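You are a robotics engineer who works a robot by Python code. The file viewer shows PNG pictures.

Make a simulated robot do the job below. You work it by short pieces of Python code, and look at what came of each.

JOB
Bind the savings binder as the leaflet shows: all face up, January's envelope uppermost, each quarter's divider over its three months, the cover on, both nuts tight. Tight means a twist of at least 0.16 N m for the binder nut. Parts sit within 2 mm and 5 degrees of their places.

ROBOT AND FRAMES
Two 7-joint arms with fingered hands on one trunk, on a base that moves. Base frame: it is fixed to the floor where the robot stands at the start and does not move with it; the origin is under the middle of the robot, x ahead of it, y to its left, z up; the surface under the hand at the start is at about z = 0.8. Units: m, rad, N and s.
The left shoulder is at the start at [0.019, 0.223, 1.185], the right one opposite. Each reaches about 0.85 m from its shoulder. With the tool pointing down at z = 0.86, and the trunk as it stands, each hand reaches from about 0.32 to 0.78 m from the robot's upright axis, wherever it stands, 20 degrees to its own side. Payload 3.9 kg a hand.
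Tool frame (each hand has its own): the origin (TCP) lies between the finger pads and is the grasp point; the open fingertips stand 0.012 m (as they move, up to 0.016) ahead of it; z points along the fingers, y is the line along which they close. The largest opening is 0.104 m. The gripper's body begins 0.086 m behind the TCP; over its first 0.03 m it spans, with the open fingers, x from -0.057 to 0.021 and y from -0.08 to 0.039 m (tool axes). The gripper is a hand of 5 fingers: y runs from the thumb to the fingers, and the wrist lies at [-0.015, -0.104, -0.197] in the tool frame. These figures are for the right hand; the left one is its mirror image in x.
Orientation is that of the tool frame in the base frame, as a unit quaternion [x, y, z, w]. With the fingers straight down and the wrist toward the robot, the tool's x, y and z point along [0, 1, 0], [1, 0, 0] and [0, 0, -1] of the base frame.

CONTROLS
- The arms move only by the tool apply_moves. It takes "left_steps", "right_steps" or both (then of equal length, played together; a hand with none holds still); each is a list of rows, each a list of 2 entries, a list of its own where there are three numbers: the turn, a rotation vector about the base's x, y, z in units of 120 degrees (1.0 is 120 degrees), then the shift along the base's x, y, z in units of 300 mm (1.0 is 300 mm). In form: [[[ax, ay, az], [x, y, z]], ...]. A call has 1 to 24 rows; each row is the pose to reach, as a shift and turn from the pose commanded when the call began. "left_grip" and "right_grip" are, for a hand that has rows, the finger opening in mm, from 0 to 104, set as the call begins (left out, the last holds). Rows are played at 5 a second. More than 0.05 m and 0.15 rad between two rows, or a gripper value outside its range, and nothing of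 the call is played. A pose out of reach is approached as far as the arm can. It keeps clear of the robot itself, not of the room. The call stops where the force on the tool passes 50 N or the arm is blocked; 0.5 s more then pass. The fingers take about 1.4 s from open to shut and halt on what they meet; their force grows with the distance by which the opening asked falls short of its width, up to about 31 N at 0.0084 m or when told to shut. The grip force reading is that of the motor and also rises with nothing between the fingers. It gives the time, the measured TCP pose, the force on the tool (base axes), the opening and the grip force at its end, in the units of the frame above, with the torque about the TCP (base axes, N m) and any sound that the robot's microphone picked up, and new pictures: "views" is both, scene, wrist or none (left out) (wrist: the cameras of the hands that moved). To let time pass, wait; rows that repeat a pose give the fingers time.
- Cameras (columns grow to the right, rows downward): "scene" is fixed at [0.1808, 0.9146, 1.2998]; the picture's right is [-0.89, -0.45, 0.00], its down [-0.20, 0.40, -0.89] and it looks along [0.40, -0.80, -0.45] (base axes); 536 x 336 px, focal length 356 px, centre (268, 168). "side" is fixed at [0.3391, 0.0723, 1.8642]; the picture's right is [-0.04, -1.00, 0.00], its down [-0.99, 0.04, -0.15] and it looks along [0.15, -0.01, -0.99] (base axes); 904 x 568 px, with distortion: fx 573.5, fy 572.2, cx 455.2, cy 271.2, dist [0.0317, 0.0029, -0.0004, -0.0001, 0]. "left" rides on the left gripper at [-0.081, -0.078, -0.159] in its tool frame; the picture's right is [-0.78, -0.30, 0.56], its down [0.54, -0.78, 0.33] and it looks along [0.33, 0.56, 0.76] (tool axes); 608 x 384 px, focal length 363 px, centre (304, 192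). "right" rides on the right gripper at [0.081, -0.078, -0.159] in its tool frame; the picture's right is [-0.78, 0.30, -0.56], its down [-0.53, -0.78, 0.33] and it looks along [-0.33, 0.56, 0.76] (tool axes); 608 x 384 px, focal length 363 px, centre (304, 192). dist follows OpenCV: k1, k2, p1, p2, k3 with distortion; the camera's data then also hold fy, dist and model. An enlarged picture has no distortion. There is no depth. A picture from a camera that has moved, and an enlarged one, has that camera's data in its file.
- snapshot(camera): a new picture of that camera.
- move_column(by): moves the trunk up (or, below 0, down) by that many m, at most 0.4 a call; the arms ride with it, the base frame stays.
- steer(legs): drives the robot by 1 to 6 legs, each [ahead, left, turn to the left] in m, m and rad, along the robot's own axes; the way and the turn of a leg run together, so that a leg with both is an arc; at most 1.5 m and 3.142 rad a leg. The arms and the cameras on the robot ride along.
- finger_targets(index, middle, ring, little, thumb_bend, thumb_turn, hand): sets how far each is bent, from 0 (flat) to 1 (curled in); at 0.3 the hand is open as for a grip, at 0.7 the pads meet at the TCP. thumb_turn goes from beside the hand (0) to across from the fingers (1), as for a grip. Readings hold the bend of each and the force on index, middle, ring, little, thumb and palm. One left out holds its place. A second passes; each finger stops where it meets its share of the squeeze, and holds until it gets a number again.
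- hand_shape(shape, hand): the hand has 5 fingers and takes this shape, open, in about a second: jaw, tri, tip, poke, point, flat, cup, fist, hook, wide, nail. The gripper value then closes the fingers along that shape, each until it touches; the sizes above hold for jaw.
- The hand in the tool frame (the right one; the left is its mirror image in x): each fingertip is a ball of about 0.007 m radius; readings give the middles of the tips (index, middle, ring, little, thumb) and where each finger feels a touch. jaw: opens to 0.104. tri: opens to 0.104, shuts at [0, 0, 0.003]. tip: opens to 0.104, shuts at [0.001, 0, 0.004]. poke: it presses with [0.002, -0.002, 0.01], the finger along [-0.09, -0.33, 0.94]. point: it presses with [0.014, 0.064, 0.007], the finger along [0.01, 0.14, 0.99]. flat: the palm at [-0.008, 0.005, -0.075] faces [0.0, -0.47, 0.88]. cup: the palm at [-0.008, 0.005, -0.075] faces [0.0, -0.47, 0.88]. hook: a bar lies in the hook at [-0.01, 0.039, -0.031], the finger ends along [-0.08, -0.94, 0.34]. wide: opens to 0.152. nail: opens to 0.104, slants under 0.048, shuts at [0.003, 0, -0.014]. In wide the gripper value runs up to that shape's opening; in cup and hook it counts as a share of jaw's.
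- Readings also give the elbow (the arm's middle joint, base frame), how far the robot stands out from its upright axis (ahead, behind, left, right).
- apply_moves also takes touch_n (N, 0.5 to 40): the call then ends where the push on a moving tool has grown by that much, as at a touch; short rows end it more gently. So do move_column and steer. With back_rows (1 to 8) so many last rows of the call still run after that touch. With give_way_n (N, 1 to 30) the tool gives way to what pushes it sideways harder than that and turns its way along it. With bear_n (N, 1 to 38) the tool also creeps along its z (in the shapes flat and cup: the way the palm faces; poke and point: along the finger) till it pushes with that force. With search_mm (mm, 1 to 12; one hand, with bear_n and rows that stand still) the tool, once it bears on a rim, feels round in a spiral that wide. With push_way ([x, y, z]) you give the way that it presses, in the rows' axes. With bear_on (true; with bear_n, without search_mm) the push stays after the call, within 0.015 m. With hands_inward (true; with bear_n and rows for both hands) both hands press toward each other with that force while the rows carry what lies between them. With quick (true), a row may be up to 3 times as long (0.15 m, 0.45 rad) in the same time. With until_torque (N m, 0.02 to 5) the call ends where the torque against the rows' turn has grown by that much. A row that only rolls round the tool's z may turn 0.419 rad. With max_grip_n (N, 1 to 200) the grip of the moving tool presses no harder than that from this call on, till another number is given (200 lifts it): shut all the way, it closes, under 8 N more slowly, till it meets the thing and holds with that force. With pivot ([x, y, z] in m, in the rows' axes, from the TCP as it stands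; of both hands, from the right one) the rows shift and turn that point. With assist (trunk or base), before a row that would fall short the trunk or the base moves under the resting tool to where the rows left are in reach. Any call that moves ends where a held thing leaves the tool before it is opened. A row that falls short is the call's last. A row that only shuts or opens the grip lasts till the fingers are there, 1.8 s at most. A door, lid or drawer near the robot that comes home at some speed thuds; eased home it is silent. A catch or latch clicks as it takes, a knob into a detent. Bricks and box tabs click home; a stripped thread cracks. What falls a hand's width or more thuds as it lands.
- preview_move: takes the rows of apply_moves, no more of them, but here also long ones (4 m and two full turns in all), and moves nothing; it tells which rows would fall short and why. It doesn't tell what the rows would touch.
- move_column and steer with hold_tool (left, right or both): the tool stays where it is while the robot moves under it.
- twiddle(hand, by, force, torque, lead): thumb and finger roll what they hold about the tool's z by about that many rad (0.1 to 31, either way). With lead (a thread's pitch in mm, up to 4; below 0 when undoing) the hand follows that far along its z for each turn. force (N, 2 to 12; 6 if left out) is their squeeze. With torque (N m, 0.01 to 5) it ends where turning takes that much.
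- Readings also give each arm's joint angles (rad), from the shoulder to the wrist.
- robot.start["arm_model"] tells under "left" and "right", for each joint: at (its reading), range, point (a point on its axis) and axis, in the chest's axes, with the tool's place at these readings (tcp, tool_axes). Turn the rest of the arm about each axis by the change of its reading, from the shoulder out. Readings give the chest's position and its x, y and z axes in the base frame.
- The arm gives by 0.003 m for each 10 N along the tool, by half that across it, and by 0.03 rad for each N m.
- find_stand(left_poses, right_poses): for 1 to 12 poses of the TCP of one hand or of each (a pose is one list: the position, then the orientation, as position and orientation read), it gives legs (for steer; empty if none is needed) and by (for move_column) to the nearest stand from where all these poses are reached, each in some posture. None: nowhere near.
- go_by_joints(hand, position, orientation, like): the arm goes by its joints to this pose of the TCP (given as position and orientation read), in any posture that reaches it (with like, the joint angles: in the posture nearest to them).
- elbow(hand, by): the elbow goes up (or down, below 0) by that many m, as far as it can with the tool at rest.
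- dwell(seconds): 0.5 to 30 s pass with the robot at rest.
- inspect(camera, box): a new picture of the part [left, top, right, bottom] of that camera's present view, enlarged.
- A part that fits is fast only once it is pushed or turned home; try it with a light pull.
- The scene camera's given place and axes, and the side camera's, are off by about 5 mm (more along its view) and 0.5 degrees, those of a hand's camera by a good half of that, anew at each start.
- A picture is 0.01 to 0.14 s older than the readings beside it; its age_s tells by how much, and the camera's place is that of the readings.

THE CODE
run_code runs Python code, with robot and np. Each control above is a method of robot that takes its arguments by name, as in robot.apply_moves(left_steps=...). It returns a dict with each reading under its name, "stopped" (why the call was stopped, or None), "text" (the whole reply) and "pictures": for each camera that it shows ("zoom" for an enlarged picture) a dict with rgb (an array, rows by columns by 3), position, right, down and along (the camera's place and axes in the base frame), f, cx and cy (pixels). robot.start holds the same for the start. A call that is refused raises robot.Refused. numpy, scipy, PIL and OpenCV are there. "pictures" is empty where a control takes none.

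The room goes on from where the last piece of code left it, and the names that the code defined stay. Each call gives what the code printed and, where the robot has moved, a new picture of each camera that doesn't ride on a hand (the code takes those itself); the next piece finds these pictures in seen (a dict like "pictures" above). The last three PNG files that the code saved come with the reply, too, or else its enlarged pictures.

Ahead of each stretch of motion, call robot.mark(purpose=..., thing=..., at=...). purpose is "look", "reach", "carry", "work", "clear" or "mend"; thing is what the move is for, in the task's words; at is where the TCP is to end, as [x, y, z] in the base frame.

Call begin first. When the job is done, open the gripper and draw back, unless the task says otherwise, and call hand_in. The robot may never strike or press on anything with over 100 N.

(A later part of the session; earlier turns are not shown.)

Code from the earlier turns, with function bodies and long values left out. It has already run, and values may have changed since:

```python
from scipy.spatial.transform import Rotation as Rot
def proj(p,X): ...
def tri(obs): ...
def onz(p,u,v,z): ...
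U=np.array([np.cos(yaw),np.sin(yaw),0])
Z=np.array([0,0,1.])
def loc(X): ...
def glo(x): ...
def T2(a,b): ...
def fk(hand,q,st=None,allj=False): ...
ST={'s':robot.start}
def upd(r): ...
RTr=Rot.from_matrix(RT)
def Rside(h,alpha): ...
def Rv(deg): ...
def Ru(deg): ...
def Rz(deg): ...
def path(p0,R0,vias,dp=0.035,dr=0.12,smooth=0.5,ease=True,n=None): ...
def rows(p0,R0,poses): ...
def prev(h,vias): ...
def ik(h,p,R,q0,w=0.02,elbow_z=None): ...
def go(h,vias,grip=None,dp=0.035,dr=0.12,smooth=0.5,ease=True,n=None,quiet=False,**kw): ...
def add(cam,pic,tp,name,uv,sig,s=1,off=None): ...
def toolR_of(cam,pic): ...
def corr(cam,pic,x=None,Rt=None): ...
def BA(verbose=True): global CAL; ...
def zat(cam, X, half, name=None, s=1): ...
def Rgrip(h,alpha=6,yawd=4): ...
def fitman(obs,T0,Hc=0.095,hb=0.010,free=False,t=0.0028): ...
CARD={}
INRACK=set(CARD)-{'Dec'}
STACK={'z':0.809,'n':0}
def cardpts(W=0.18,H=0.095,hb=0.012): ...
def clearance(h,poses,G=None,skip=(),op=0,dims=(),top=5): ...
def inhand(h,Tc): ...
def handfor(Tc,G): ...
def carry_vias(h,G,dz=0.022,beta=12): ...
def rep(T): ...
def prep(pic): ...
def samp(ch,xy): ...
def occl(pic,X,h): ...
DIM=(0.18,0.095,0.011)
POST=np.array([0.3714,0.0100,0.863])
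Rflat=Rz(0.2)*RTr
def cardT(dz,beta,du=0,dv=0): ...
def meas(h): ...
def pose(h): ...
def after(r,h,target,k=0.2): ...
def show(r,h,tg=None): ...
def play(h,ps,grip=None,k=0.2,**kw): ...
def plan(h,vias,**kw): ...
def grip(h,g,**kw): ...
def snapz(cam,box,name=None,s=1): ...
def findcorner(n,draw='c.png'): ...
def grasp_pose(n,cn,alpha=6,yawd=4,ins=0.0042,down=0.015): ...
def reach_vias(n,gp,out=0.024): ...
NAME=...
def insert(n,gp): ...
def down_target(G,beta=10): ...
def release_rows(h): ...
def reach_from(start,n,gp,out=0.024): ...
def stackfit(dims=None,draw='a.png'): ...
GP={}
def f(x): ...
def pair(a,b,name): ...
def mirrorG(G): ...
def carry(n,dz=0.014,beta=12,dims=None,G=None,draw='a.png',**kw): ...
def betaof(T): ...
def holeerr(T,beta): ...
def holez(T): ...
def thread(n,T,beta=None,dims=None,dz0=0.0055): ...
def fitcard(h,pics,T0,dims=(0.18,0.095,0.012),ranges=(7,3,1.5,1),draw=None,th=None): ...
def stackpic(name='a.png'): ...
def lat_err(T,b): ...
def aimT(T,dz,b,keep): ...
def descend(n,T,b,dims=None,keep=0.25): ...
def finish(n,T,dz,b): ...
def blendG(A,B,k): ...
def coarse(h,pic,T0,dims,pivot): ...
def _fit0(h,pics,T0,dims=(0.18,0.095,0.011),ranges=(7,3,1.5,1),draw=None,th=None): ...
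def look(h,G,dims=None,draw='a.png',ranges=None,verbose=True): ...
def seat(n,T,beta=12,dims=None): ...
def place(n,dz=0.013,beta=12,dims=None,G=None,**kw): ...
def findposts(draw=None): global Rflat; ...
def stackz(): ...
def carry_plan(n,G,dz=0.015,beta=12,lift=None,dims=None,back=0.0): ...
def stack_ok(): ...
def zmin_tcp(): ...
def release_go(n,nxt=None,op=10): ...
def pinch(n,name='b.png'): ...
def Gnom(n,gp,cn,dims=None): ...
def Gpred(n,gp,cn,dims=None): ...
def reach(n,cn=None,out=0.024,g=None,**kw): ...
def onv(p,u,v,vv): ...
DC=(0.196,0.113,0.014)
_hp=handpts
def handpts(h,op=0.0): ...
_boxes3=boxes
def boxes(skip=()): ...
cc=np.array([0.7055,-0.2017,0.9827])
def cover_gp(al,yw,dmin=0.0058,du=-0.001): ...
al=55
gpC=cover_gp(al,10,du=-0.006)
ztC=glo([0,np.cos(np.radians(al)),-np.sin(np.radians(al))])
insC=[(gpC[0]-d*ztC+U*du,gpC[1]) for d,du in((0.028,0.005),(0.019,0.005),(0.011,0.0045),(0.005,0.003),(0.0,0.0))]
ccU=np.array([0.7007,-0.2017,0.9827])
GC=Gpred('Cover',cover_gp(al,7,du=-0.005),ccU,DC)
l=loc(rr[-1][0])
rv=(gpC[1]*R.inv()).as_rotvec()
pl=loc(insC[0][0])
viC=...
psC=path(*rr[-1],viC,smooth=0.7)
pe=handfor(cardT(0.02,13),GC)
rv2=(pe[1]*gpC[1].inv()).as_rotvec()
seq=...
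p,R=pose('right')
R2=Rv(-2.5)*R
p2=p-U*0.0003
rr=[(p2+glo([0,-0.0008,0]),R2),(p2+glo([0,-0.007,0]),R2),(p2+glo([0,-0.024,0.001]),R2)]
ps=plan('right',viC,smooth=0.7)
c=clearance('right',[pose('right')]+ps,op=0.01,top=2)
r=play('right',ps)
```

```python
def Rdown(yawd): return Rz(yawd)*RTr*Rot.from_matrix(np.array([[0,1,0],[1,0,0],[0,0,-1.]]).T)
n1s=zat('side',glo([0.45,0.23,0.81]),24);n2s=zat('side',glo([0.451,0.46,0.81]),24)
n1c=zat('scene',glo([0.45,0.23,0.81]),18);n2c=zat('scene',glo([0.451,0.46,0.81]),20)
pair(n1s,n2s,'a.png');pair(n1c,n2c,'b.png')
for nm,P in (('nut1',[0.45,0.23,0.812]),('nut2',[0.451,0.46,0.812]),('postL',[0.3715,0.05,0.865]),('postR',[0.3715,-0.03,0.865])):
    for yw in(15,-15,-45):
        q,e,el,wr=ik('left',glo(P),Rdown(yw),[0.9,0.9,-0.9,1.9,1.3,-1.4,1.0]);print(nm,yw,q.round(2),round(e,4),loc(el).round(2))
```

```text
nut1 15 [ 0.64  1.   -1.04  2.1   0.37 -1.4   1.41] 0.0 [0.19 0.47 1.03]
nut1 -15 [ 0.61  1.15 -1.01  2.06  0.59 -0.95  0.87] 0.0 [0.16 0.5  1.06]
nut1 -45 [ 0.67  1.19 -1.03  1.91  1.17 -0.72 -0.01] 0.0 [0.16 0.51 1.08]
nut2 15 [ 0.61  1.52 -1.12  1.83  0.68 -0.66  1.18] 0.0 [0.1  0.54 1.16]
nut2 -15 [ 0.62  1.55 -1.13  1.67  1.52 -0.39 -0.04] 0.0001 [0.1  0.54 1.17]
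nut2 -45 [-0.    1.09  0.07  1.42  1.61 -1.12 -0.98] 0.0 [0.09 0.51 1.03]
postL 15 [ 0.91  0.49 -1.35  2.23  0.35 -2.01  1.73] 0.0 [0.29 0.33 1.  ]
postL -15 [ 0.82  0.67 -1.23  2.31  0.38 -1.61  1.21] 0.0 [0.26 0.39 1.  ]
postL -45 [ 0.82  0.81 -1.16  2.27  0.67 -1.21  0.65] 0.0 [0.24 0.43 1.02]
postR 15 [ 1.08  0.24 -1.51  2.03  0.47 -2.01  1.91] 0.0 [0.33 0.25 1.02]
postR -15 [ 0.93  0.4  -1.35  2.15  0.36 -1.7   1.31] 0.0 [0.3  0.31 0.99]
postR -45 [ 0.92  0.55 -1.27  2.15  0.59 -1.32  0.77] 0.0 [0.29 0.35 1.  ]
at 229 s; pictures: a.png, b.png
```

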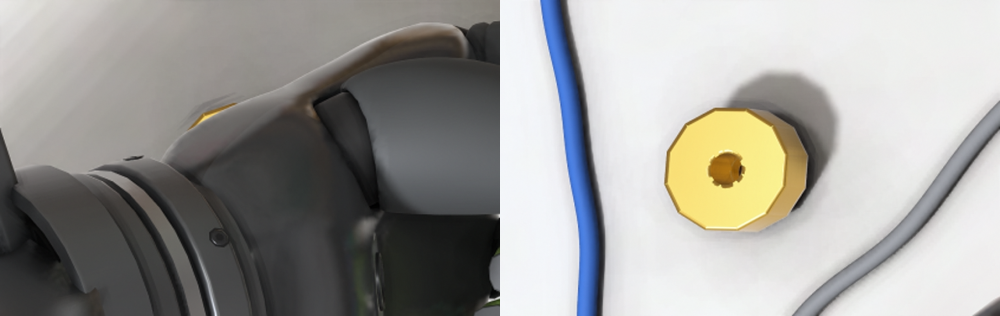

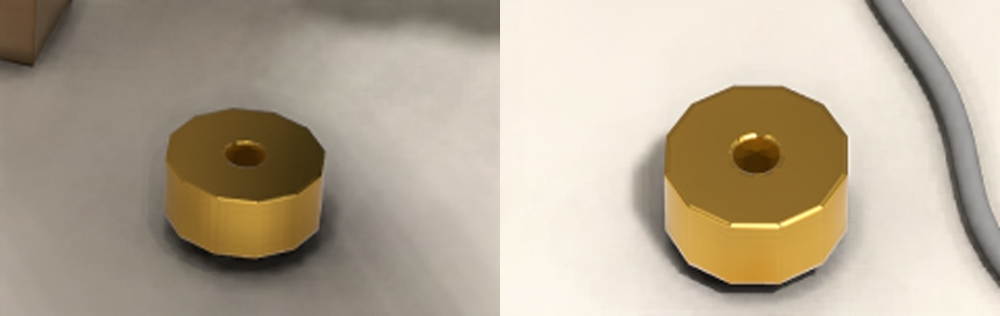

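```python
k1=904/500;k2=536/500
N2,e=tri([(n2s,226*k1,170*k1),(n2c,256*k2,154*k2)]);print('nut2',loc(N2),e)
N1=onz(n1c,246*k2,153*k2,N2[2]);print('nut1',loc(N1))
vs=[onz(n2s,(x-500)*k1,y*k1,N2[2]) for x,y in((719,108),(751,111),(776,130),(787,160),(780,193),(759,219),(731,231),(700,229),(676,210),(665,180),(671,148),(691,121))]
c=np.mean(vs,0);print('r',np.mean([np.linalg.norm(v-c) for v in vs]),'vertex angles',[round(np.degrees(np.arctan2(*loc(v-c)[[1,0]]))%30,1) for v in vs])
vs=[onz(n1c,x*k2,y*k2,N2[2]) for x,y in((233,107),(273,111),(306,127),(325,151),(321,177),(296,194),(257,201),(216,197),(182,181),(166,157),(172,132),(197,114))]
c=np.mean(vs,0);print(loc(c),'r',np.mean([np.linalg.norm(v-c) for v in vs]),'vertex angles',[round(np.degrees(np.arctan2(*loc(v-c)[[1,0]]))%30,1) for v in vs])
print('nut bottom',loc(onz(n2c,(778-500)*k2,284*k2,0.80)),loc(onz(n2c,(780-500)*k2,229*k2,N2[2])))
release_go('Q1',op=9);STACK['z']=0.8495
p,R=pose('left');l=loc(p);Re=Rdown(-15);rv=(Re*R.inv()).as_rotvec();n1=loc(N1)
vi=[(glo([l[0],l[1]+0.04,l[2]+0.025]),Rot.from_rotvec(rv*0.25)*R),(glo([n1[0]-0.005,n1[1],0.91]),Rot.from_rotvec(rv*0.8)*R),(glo([n1[0],n1[1],0.875]),Re,0.025)]
ps=plan('left',vi,smooth=0.8,dr=0.13);c=clearance('left',[pose('left')]+ps,op=0.01,top=3);print(len(ps),c);assert c[0][2]>5
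robot.mark(purpose='reach',thing='first binder nut',at=list(glo([n1[0],n1[1],0.812])))
r=play('left',ps);print(r['left_joint angles'])
stack_ok()
zz=zat('side',gpC[0],45,'a.png')
p,R=pose('right');print([proj(zz,p+R.apply(t)).round(0) for t in ST['s']['right_fingertips']],proj(zz,glo(cc)).round(0))
wz=snapz('right',[150,190,370,330],'b.png');print([proj(wz,p+R.apply(t)).round(0) for t in ST['s']['right_fingertips']],proj(wz,glo(cc)).round(0))
```

```text
nut2 [0.4492 0.4618 0.8121] [0.0001 0.0001]
nut1 [0.4492 0.2319 0.8121]
r 0.01323873306773317 vertex angles [np.float64(1.7), np.float64(1.7), np.float64(1.8), np.float64(1.4), np.float64(29.8), np.float64(28.9), np.float64(0.8), np.float64(1.7), np.float64(2.4), np.float64(1.6), np.float64(0.8), np.float64(29.8)]
[0.4492 0.2322 0.8121] r 0.013483020401373343 vertex angles [np.float64(25.5), np.float64(26.5), np.float64(26.3), np.float64(24.2), np.float64(22.3), np.float64(24.5), np.float64(25.0), np.float64(25.7), np.float64(25.8), np.float64(24.9), np.float64(23.2), np.float64(23.5)]
nut bottom [0.4418 0.4723 0.8   ] [0.441  0.4734 0.8121]
t 230.0  loc [0.4369 0.1231 0.8779] F [-0.1  0.2  0.4] open 0.0081 ff [0.0, 0.0, 0.1, 0.0, 0.0, 0.0] err [ 0.   1.9 -1.5] 0.33deg elb z 1.09
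17 [('hand', 'stack', np.float64(19.4), 'row', 0.0, 'pt', 5), ('hand', 'nut1', np.float64(33.2), 'row', 0.0, 'pt', 11), ('hand', 'table', np.float64(35.0), 'row', 0.0, 'pt', 7)]
t 233.8  loc [0.4485 0.2322 0.8741] F [ 0.1 -0.   0. ] open 0.0101 ff [0.0, 0.0, 0.0, 0.0, 0.0, 0.0] err [-0.6  0.2 -0.9] 0.41deg elb z 1.13
[1.068, 1.264, -1.37, 2.157, 0.75, -0.963, 0.942]
posts [0.3715 0.0104 0.864 ] spacing 0.0803 yaw 0.02
stack top mid-post mm [  0.1   1.3 -10.5]  holeL [ -0.4   1.2 -13.6] holeR [ 0.5  1.4 -7.5] yaw 0.83 beta 1.69 roll -4.44 z 0.8535 n [24, 7] holes 2 med [0.6, 1.42] >2px 2
STACK CHECK
[array([517., 108.]), array([589., 116.]), array([966., 154.]), array([1040.,  158.]), array([564., 265.])] [529. 214.]
[array([377., 109.]), array([443., 146.]), array([711., 218.]), array([784., 246.]), array([376., 238.])] [384. 206.]
at 234 s; pictures: scene, side, c.png, a.png, b.png
```

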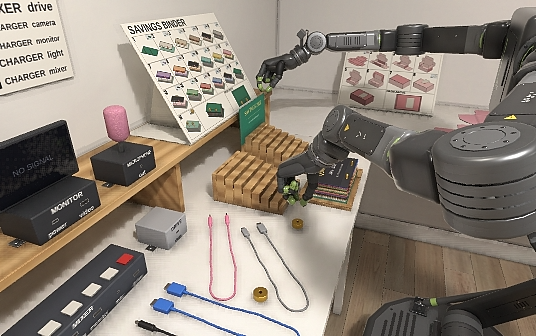

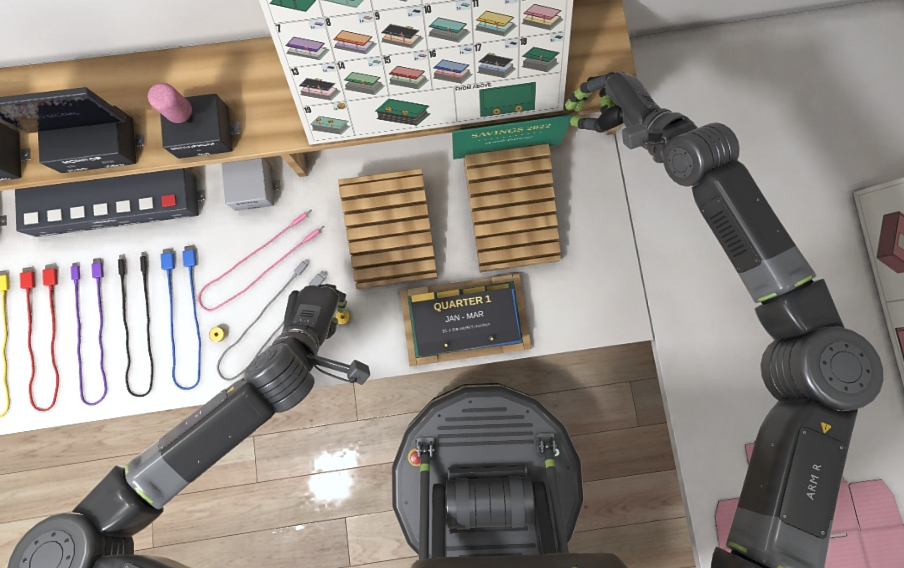

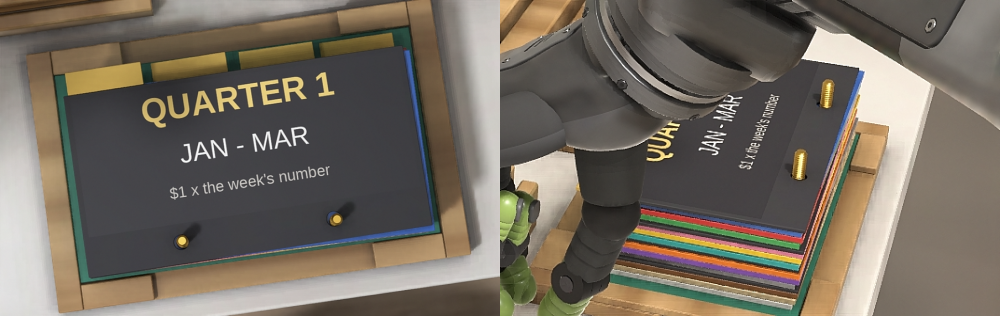

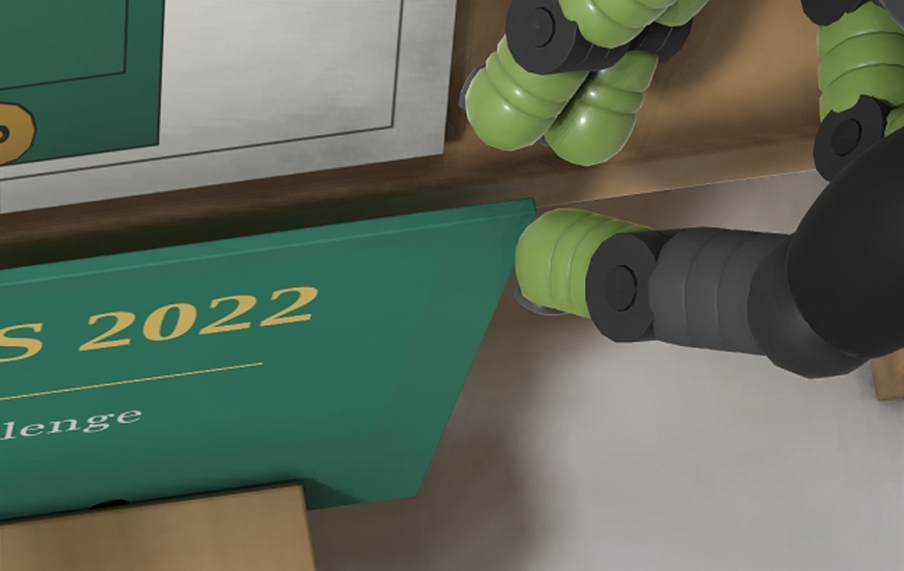

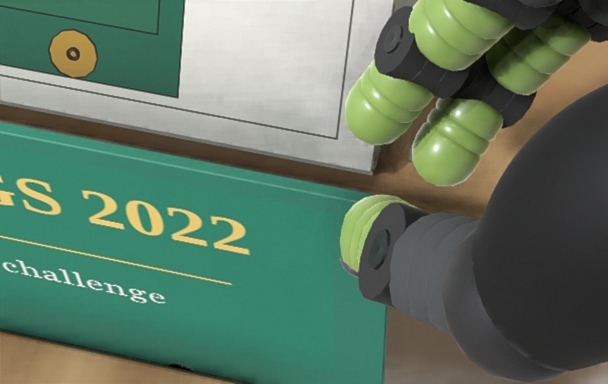

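```python
def topcheck(z,dims=None):
    dims=dims or DIM
    Tp=(glo([POST[0],POST[1],z]),Rflat);pic=zat('side',Tp[0]+Tp[1].apply([0.04,0,0]),76)
    T,info=_fit0('right',[pic],Tp,dims,(3,2,1));o=pic['position']
    X=T[0]+T[1].apply([dims[1]/2-dims[2],0,0]);X=o+(X-o)*(z-o[2])/(X[2]-o[2])
    print('side only',rep(T),'centre off mm',(loc(X-Tp[0]-Tp[1].apply([dims[1]/2-dims[2],0,0]))*1e3).round(1),info)
topcheck(0.8495)
gpC=(gpC[0]+glo([0,-0.0006,0]),gpC[1]);GP['Cover']=gpC
insC=[(gpC[0]-d*ztC+U*du,gpC[1]) for d,du in((0.020,0.0068),(0.013,0.0068),(0.008,0.005),(0.0035,0.0025),(0.0,0.0003))]
print(clearance('right',[pose('right')]+insC,op=0.009,skip=('Cover',),top=2))
robot.mark(purpose='reach',thing='cover',at=list(gpC[0]))
r=play('right',insC,touch_n=4)
za=zat('side',gpC[0],40);wa=snapz('right',[150,190,370,330]);pair(za,wa,'a.png')
```

```text
side only mid-post mm [-0.4  1.1  4.3]  holeL [-0.7  1.   1.6] holeR [0.  1.2 6.9] yaw 0.27 beta -3.84 roll -3.75 centre off mm [ 0.5  0.8 -0. ] n [24] holes 2 med [0.49] >2px 5
[('hand', 'shelf', np.float64(3.2), 'row', 4.75, 'pt', 5), ('hand', 'leaf', np.float64(3.4), 'row', 4.75, 'pt', 6)]
t 235.5  loc [ 0.6993 -0.1906  0.9747] F [ 0.2 -0.2 -0.7] open 0.0082 ff [0.1, 0.0, 0.0, 0.0, 0.0, 0.0] err [-0.5  0.2 -0.3] 0.22deg elb z 1.14
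at 236 s; pictures: scene, side, a.png
```

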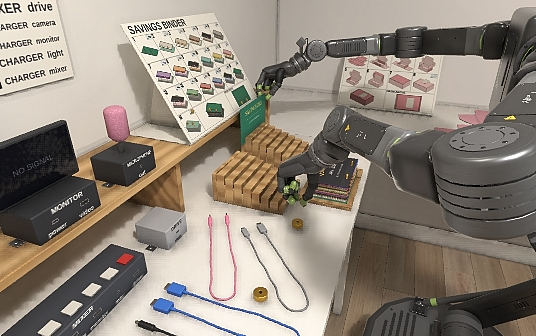

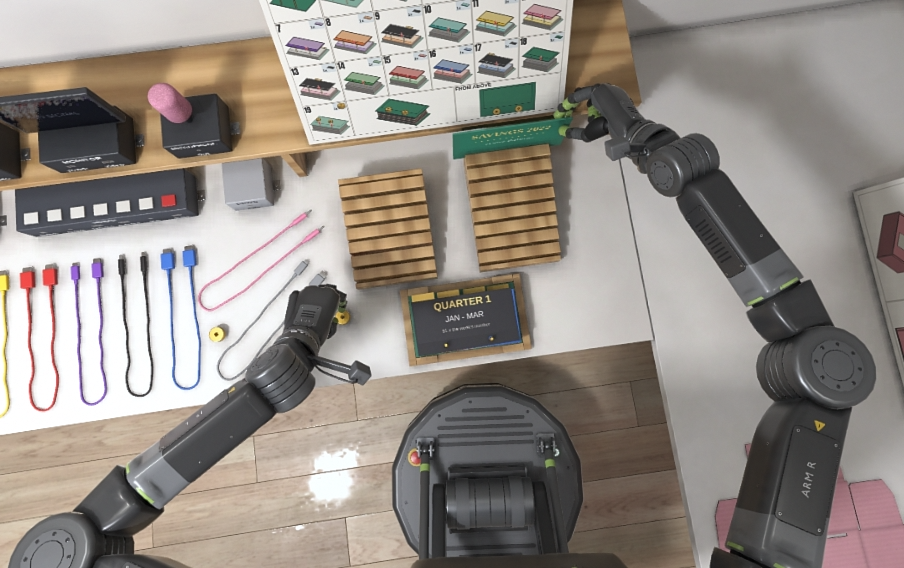

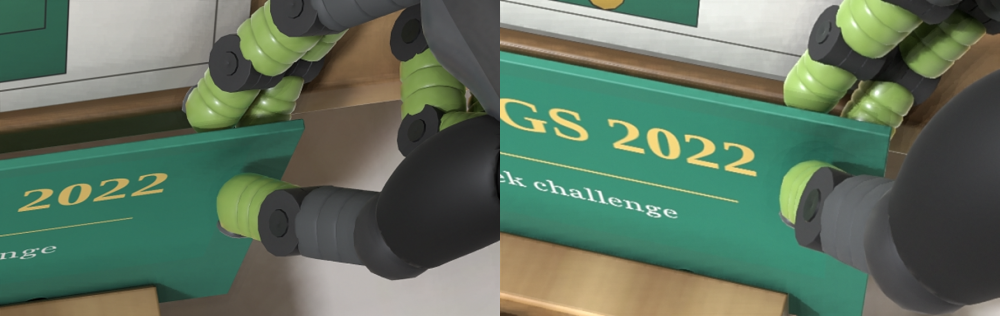

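```python
k1=904/500;k3=608/500
Xc,e=tri([(za,303*k1,121*k1),(wa,393*k3,126*k3)]);Xi,e2=tri([(za,209*k1,107*k1),(wa,308*k3,86*k3)]);Xt,e3=tri([(za,241*k1,208*k1),(wa,305*k3,197*k3)])
print(loc(Xc),e,loc(Xi),e2,loc(Xt),e3)
p,R=pose('right');print([loc(p+R.apply(t)) for t in ST['s']['right_fingertips']])
```

```text
[ 0.7058 -0.2041  0.9794] [0.0005 0.0005] [ 0.7142 -0.1813  0.9769] [0.0007 0.0007] [ 0.689  -0.187   0.9679] [0.0005 0.0005]
[array([ 0.7108, -0.1823,  0.9788]), array([ 0.712 , -0.1962,  0.969 ]), array([ 0.683 , -0.2425,  1.0045]), array([ 0.6814, -0.2541,  1.0032]), array([ 0.6875, -0.1878,  0.9696])]
at 236 s; pictures: none, as the robot has not moved
```

```python
p,R=pose('right');R2=Rside('right',61)*Rot.from_rotvec([np.radians(-9),0,0]);p2=p+glo([-0.0035,0.0003,-0.0024])
print(clearance('right',[(p2+U*0.002,R2)],op=0.008,skip=('Cover',),top=2),[loc(p2+R2.apply(t)) for t in ST['s']['right_fingertips'][:2]])
r=play('right',[(p*0.3+p2*0.7+Z*0.001,Rot.from_rotvec((R2*R.inv()).as_rotvec()*0.5)*R),(p2,R2)],touch_n=4)
r=grip('right',0);print(r['right_touch'])
za=zat('side',gpC[0],40);wa=snapz('right',[150,190,370,330]);pair(za,wa,'a.png')
```

```text
[('hand', 'leaf', np.float64(3.1), 'row', 0.0, 'pt', 6), ('hand', 'shelf', np.float64(4.1), 'row', 0.0, 'pt', 5)] [array([ 0.7072, -0.1815,  0.9753]), array([ 0.7085, -0.1963,  0.967 ])]
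t 237.0  loc [ 0.6961 -0.1913  0.973 ] F [-0.4 -0.7 -0.6] open 0.0082 ff [0.0, 0.0, 0.0, 0.0, 0.0, 0.0] err [-0.1 -0.8  0.5] 0.14deg elb z 1.16
t 238.4  loc [ 0.6962 -0.1911  0.9729] F [ 0.2 -0.7 -0.9] open 0.0000 ff [13.5, 14.2, 0.0, 0.0, 27.4, 0.1] err [ 0.  -0.5  0.3] 0.11deg elb z 1.16
[[0.009, 0.0004, 0.0034], [-0.0088, 0.0, 0.0037], None, None, [-0.0002, -0.0019, 0.0023]]
at 238 s; pictures: scene, side, a.png
```

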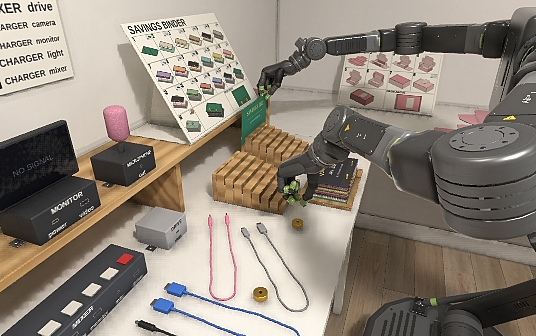

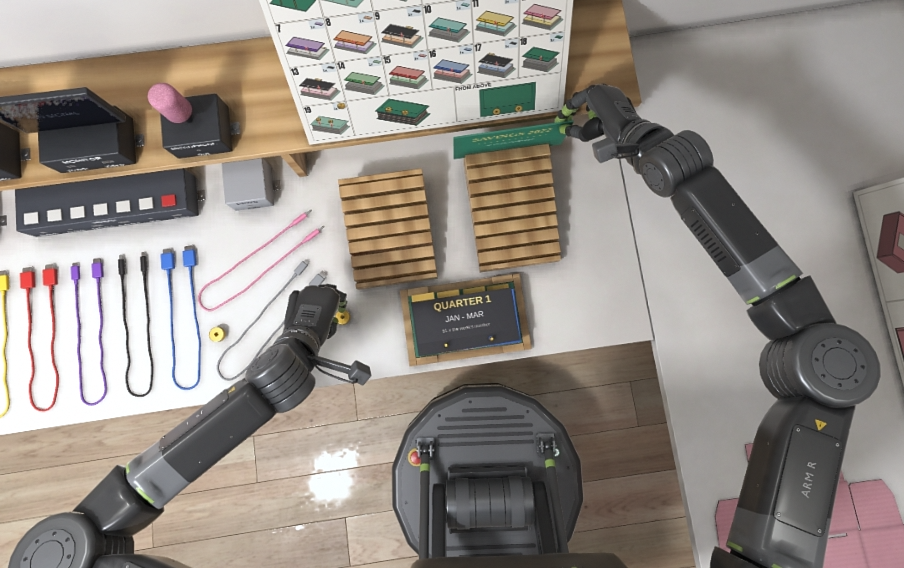

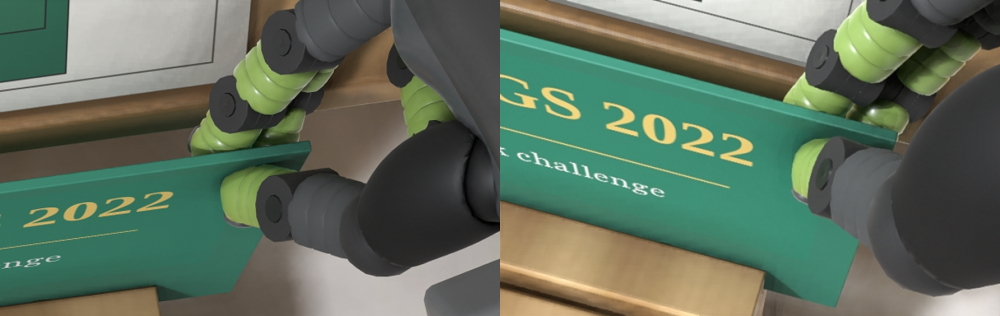

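```python
h='right';p,R=pose(h);lp=loc(p)
Rc=Rv(-90-4.0)*RTr;Rc=Rot.from_rotvec(R.apply([1,0,0])*np.radians(-2))*Rc
tcp_in=np.array([0.099-(0.9815-lp[2]),-0.098+(lp[1]+0.2028),-0.0018]);print(tcp_in)
Tc=(p-Rc.apply(tcp_in),Rc);GC=inhand(h,Tc);print('z axis of tool in card',Rc.inv().apply(R.apply([0,0,1])))
pe,Re=handfor(cardT(0.026,13),GC);le=loc(pe);rv=(Re*R.inv()).as_rotvec()
vi=[(p+Z*0.022-U*0.001,R,0.014),(p+Z*0.05-U*0.018,R,0.025),(glo([0.585,-0.145,1.03]),Rot.from_rotvec(rv*0.55)*R),(glo([le[0]+0.005,le[1],le[2]+0.04]),Rot.from_rotvec(rv*0.98)*R),(pe,Re,0.02)]
ps=plan(h,vi,smooth=0.55,dp=0.03,dr=0.11)
c=clearance(h,ps[2:],GC,skip=('Cover',),dims=DC,top=5);print(len(ps),c)
q=ST['s']['right_joint angles']
for P in (pe,Re),handfor(cardT(-0.007,13),GC):
    q,e,el,wr=ik('right',P[0],P[1],q);print(q.round(2),round(e,4),loc(el),loc(wr))
assert c[0][2]>3
robot.mark(purpose='carry',thing='cover',at=list(handfor(cardT(-0.007,13),GC)[0]))
r=play(h,ps);INRACK.discard('Cover');print(r['right_joint angles'],r.get('right_touch'))
zs=zat('side',glo([0.42,0.0,0.89]),85,'a.png');wc=snapz('right',[100,130,500,384],'b.png')
p,R=pose(h);Tp=(p+R.apply(GC[0]),R*GC[1])
for X in([0.099,0.098,0],[0.099,-0.098,0],[-0.014,0.098,0],[-0.014,-0.098,0],[0,0.04,0],[0,-0.04,0]): print(proj(zs,Tp[0]+Tp[1].apply(X)).round(0),proj(wc,Tp[0]+Tp[1].apply(X)).round(0))
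```

```text
[ 0.0901 -0.0859 -0.0018]
z axis of tool in card [-0.8745  0.4812 -0.0608]
19 [('card', 'rackR', np.float64(20.9), 'row', 0.0, 'pt', 2), ('card', 'postL', np.float64(23.4), 'row', 15.75, 'pt', 8), ('card', 'postR', np.float64(23.5), 'row', 15.75, 'pt', 4), ('card', 'shelf', np.float64(28.8), 'row', 0.0, 'pt', 38), ('hand', 'stack', np.float64(34.2), 'row', 15.75, 'pt', 6)]
[ 1.4   0.14 -1.6   0.65  2.05 -1.74  0.89] 0.0 [ 0.3119 -0.2804  1.1185] [ 0.5905 -0.1773  1.0585]
[ 1.35  0.09 -1.61  0.54  2.03 -1.72  0.81] 0.0 [ 0.3105 -0.2641  1.102 ] [ 0.5905 -0.1772  1.0254]
t 241.4 stopped in row 8 (right hand): the force on the tool passed its limit at 51 N (the readings are from after the stop); the commanded pose is now the measured one loc [ 0.6669 -0.1816  1.0338] F [20.9  0.3 -0.1] open 0.0000 ff [19.9, 19.8, 0.0, 0.1, 20.4, 0.1] err [ 207.5 -106.1  125.3] 66.15deg elb z 1.20 | stops so far 1, the hardest at 51 N | stopped in row 8 (right hand) the force on the tool passed its limit at 51 N (the readings are from after the stop); the commanded pose is now the measured one
   !! pose reset stopped in row 8 (right hand): the force on the tool passed its limit at 51 N (the readings are from after the stop); the commanded pose is now the measured one [ 207.5 -106.1  125.3]
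[1.669, 0.456, -1.588, 0.967, 1.717, -0.949, 0.691] [[0.0098, 0.0131, 0.0108], [-0.0078, 0.0192, 0.0103], None, None, [-0.0002, 0.0131, 0.0005]]
[ 334. -658.] [-191.   36.]
[1023. -712.] [343. 191.]
[ 343. -460.] [-58. 181.]
[ 957. -508.] [304. 289.]
[ 527. -497.] [ 39. 200.]
[ 780. -517.] [193. 246.]
at 241 s; hardest force stop 51 N; pictures: scene, side, a.png, b.png
```

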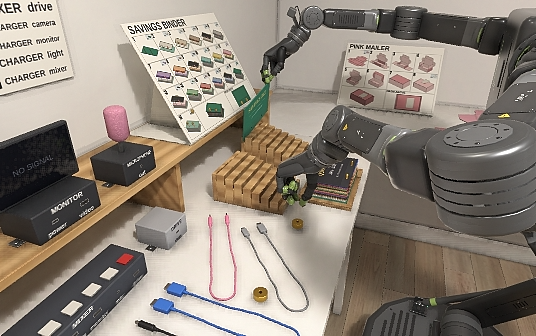

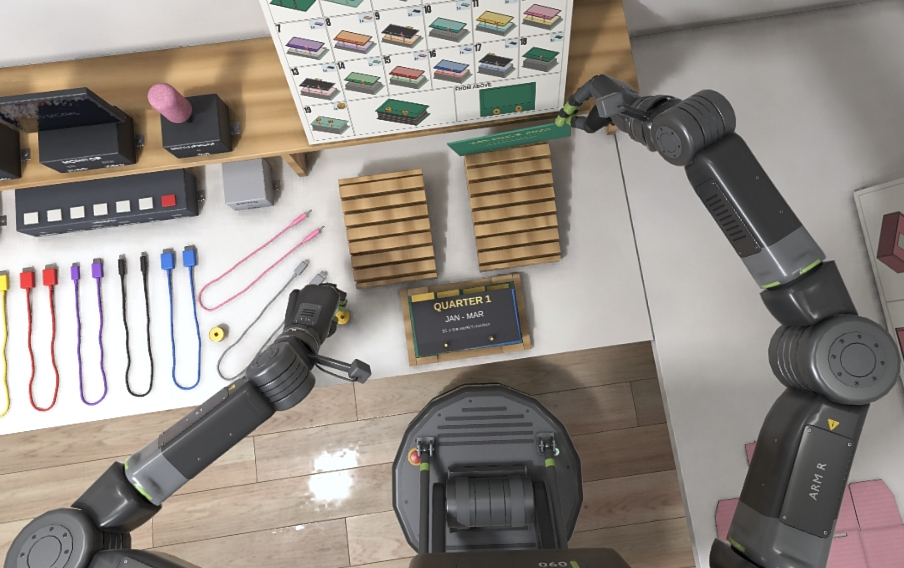

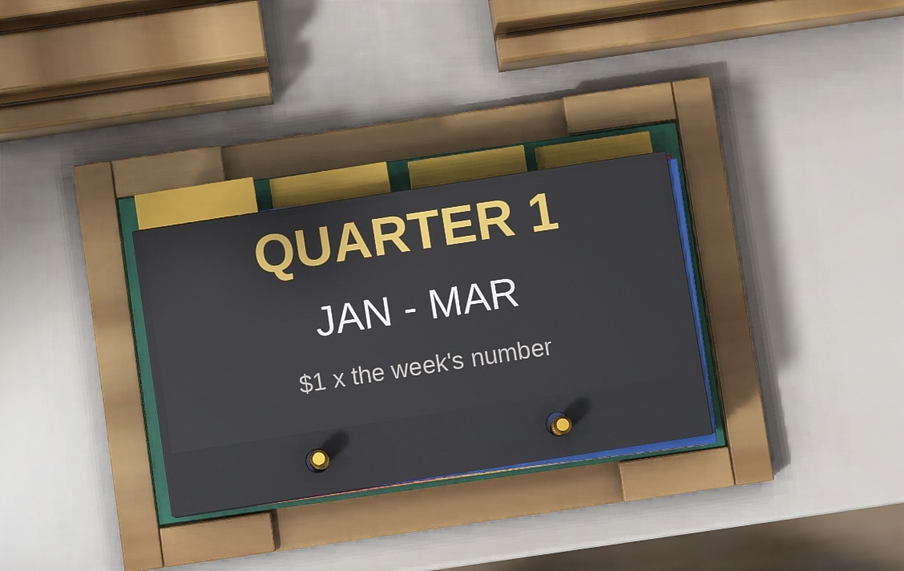

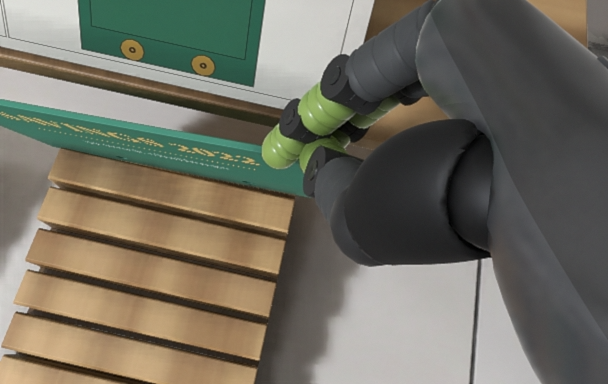

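```python
s=ST['s'];print(s['right_fingertips'],s['right_bend'],s['right_torque'],s['right_grip_force'])
p,R=pose('right');print([loc(p+R.apply(t)) for t in s['right_fingertips']],np.degrees(loc((R*Rside('right',61).inv()).as_rotvec())))
zs=zat('side',glo([0.69,-0.12,0.97]),90,'a.png')
ss=zat('scene',glo([0.69,-0.11,0.96]),55,'b.png',2)
wc=snapz('right',[30,150,400,384],'c.png',2)
```

```text
[[0.0101, 0.012, 0.0052], [-0.0076, 0.0216, 0.0095], [-0.0254, -0.0037, -0.0654], [-0.0374, -0.0055, -0.0703], [-0.0003, 0.0118, -0.006]] [0.63, 0.55, 1.0, 1.0, 0.81, 1.0] [0.02, -0.31, -0.09] 30.9
[array([ 0.68  , -0.1717,  1.0322]), array([ 0.686 , -0.186 ,  1.0187]), array([ 0.6641, -0.235 ,  1.0794]), array([ 0.6606, -0.2475,  1.0783]), array([ 0.6789, -0.1861,  1.0371])] [-0.2178  8.8274 -6.5251]
at 241 s; pictures: a.png, b.png, c.png
```

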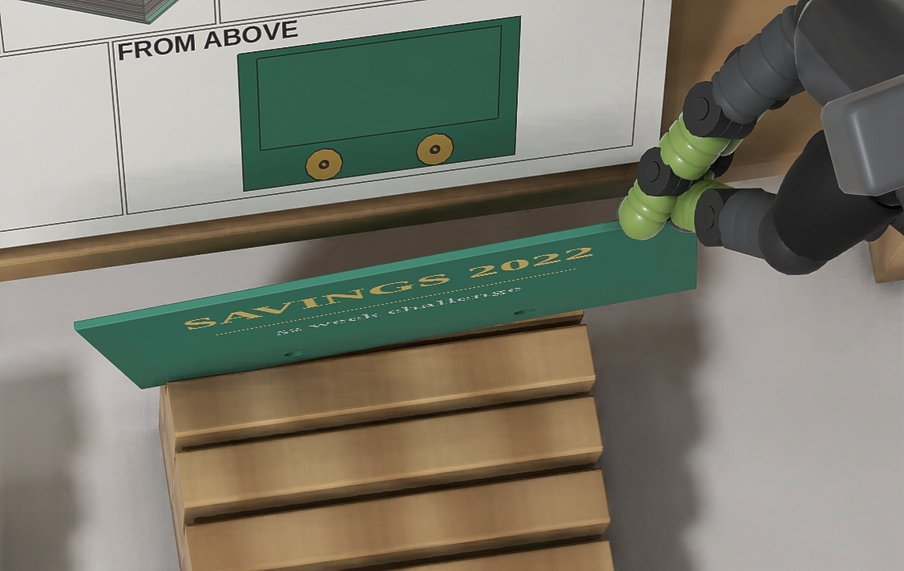

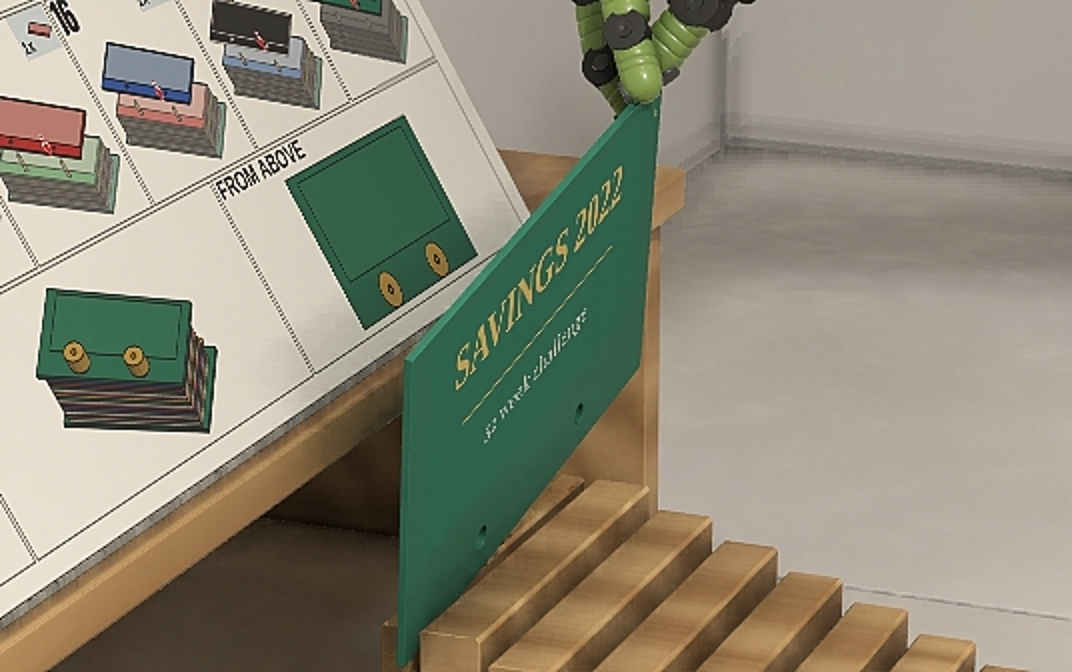

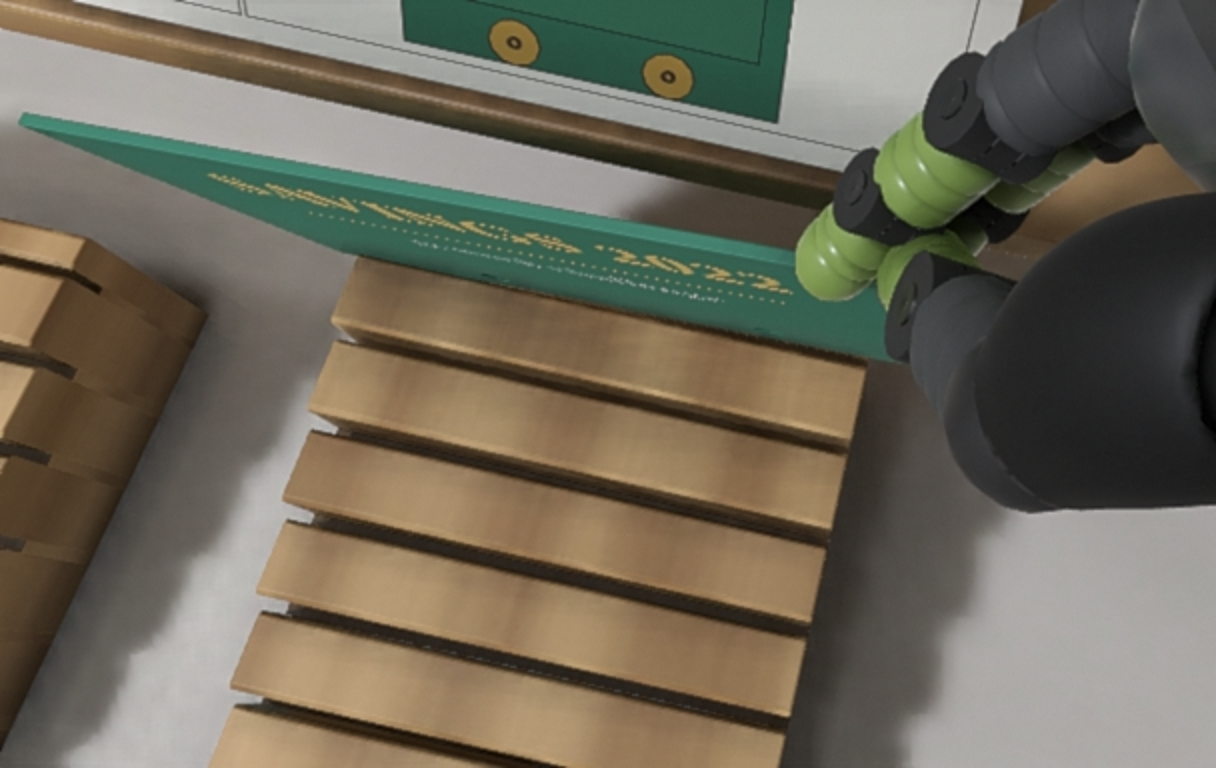

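```python
h='right';p,R=pose(h)
robot.mark(purpose='mend',thing='cover',at=list(p+U*0.014))
r=play(h,[(p+U*a,R) for a in(0.005,0.010,0.014)],grip=40,k=0.5);print(r['right_fingertips'])
print([l for l in r['text'].split('\n') if not l.startswith(('left','right','chest','robot','trunk','stands','time'))])
zs=zat('side',glo([0.69,-0.12,0.97]),90,'a.png')
ss=zat('scene',glo([0.69,-0.11,0.96]),55,'b.png',2)
```

```text
t 242.6  loc [ 0.6758 -0.1788  1.0286] F [-0.2 -0.4 -0.3] open 0.0415 ff [0.1, 0.0, 0.1, 0.0, 0.0, 0.0] err [-5.1  2.8 -5.2] 1.44deg elb z 1.20 | stops so far 1, the hardest at 51 N
   !! pose reset None [-5.1  2.8 -5.2]
[[0.0095, 0.028, 0.0041], [-0.01, 0.028, 0.0045], [-0.0251, -0.0068, -0.0562], [-0.0366, -0.0087, -0.0618], [-0.0004, -0.0278, 0.003]]
['stops so far: 1, the hardest at 51 N']
at 243 s; pictures: scene, side, a.png, b.png
```

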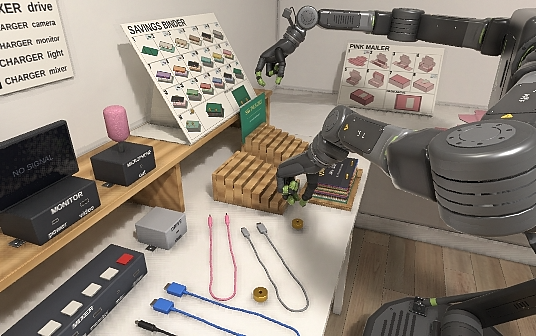

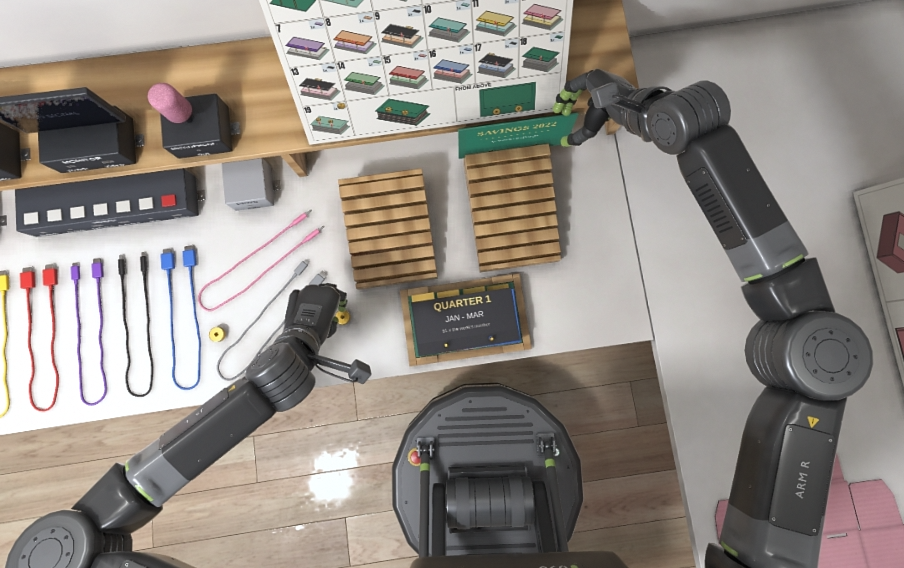

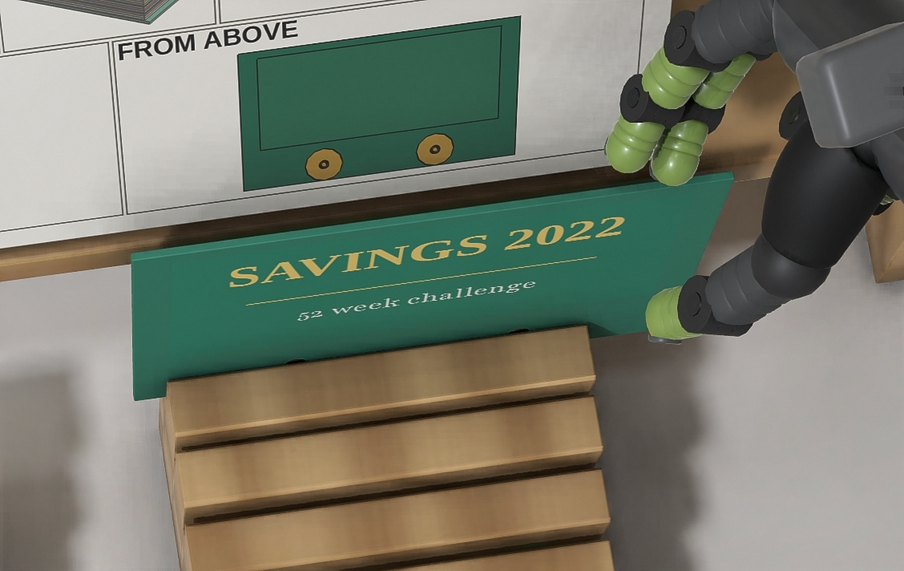

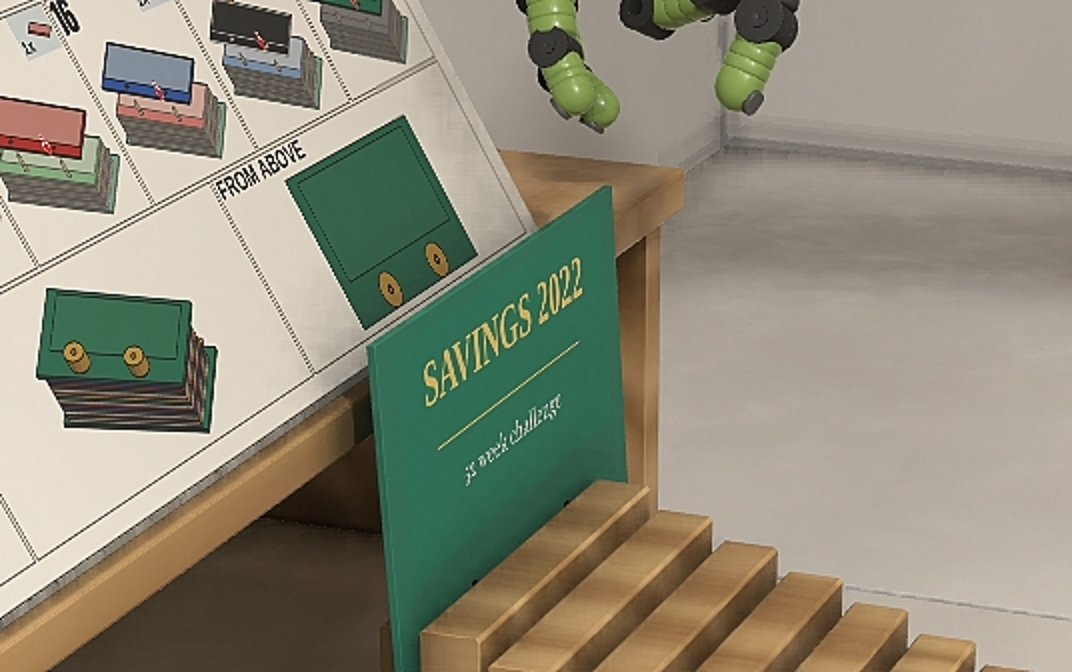

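```python
print('TR back',*[(loc(x),e) for x,e in [tri([(zs,733,172),(ss,607/2,185/2)])]],'TL back',*[(loc(x),e) for x,e in [tri([(zs,131,253),(ss,367/2,346/2)])]])
print('by height',loc(onz(zs,733,172,0.9822)),loc(onz(zs,734,181,0.9822)),loc(onz(zs,131,253,0.9822)),loc(onz(zs,133,262,0.9822)),'BL front',loc(onz(zs,135,400,0.869)))
print('slot front wall top',loc(onz(zs,168,380,0.887)),loc(onz(zs,586,325,0.887)))
zsl=zat('side',glo([0.66,0.06,0.87]),22,'a.png')
print(zsl['f'],[proj(zsl,glo([u,0.06,0.879])).round(0) for u in(0.670,0.675,0.680)])
```

```text
TR back (array([ 0.7083, -0.213 ,  0.9833]), array([0.0012, 0.0012])) TL back (array([ 0.7081, -0.017 ,  0.9827]), array([0.0009, 0.0009]))
by height [ 0.71   -0.2131  0.9822] [ 0.7069 -0.2129  0.9822] [ 0.7092 -0.0168  0.9822] [ 0.7061 -0.017   0.9822] BL front [ 0.7003 -0.0176  0.869 ]
slot front wall top [ 0.6996 -0.0292  0.887 ] [ 0.6996 -0.1789  0.887 ]
8804.1 [array([437., 178.]), array([432., 137.]), array([426.,  96.])]
at 243 s; pictures: a.png
```

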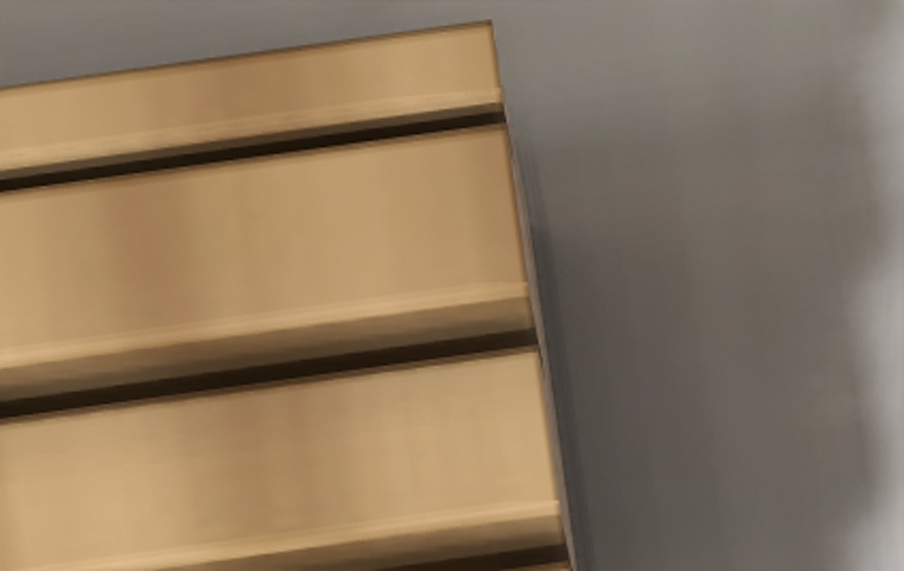

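```python
cc=np.array([0.7080,-0.2130,0.9815]);CARD['Cover'].update(u=0.708,vR=-0.213,vL=-0.017)
al=58;Rg=Rside('right',al)*Rot.from_rotvec([np.radians(-4),0,0]);ztC=glo([0,np.cos(np.radians(al)),-np.sin(np.radians(al))])
tips=loc(Rg.apply([[0.009,0.006,0.004],[-0.009,0.006,0.003],[0,-0.006,0.0025]]))
gC=np.array([0.6995,cc[1]+0.0085-tips[:,1].min(),cc[2]-0.0072-tips[:,2].max()]);print(gC,gC+tips)
gpC=(glo(gC),Rg)
insC=[(gpC[0]-d*ztC+U*du,Rg) for d,du in((0.028,0.0085),(0.021,0.0085),(0.015,0.0082),(0.010,0.0055),(0.005,0.0018),(0.0,0.0))]
print(clearance('right',insC,op=0.009,skip=('Cover',),top=3))
print(clearance('right',[(gpC[0]+U*0.002,Rg),(gpC[0]+U*0.002+Z*0.05,Rg)],op=0.0,skip=('Cover',),top=3))
INRACK.add('Cover')
ps=plan(h,[(insC[0][0]+Z*0.012-U*0.004,Rg,0.015),insC[0]+(0.012,)],dr=0.07)
print(len(ps),clearance(h,[pose(h)]+ps,op=0.02,top=3))
robot.mark(purpose='mend',thing='cover',at=list(gpC[0]))
r=play(h,ps,grip=10,k=0.4)
zz=zat('side',gpC[0],45,'a.png')
p,R=pose('right');print([proj(zz,p+R.apply(t)).round(0) for t in ST['s']['right_fingertips']],proj(zz,glo(cc)).round(0),r['right_fingertips'])
```

```text
[ 0.6995 -0.1982  0.9726] [[ 0.7058 -0.1887  0.9743]
 [ 0.7057 -0.2045  0.9656]
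 [ 0.6937 -0.1967  0.9701]]
[('hand', 'shelf', np.float64(2.2), 'row', 4.5, 'pt', 5), ('hand', 'leaf', np.float64(4.8), 'row', 4.75, 'pt', 1), ('hand', 'brR', np.float64(54.6), 'row', 4.75, 'pt', 12)]
[('hand', 'leaf', np.float64(10.8), 'row', 0.0, 'pt', 6), ('hand', 'shelf', np.float64(12.0), 'row', 0.0, 'pt', 5), ('hand', 'brR', np.float64(63.0), 'row', 0.0, 'pt', 12)]
6 [('hand', 'leaf', np.float64(10.2), 'row', 5.75, 'pt', 0), ('hand', 'Cover', np.float64(10.2), 'row', 5.75, 'pt', 5), ('hand', 'shelf', np.float64(20.1), 'row', 5.75, 'pt', 5)]
t 244.3  loc [ 0.7076 -0.2117  0.9971] F [0.3 0.3 1.3] open 0.0108 ff [0.0, 0.0, 0.1, 0.0, 0.0, 0.1] err [-0.4  1.4  0.8] 0.27deg elb z 1.16 | stops so far 1, the hardest at 51 N
[array([497.,  88.]), array([574., 103.]), array([948.,  88.]), array([1029.,   96.]), array([555., 243.])] [544. 197.] [[0.0083, 0.012, 0.0038], [-0.0088, 0.0119, 0.0041], [-0.0251, -0.0068, -0.0562], [-0.0366, -0.0087, -0.0618], [0.0001, -0.0127, 0.0033]]
at 244 s; pictures: scene, side, a.png
```

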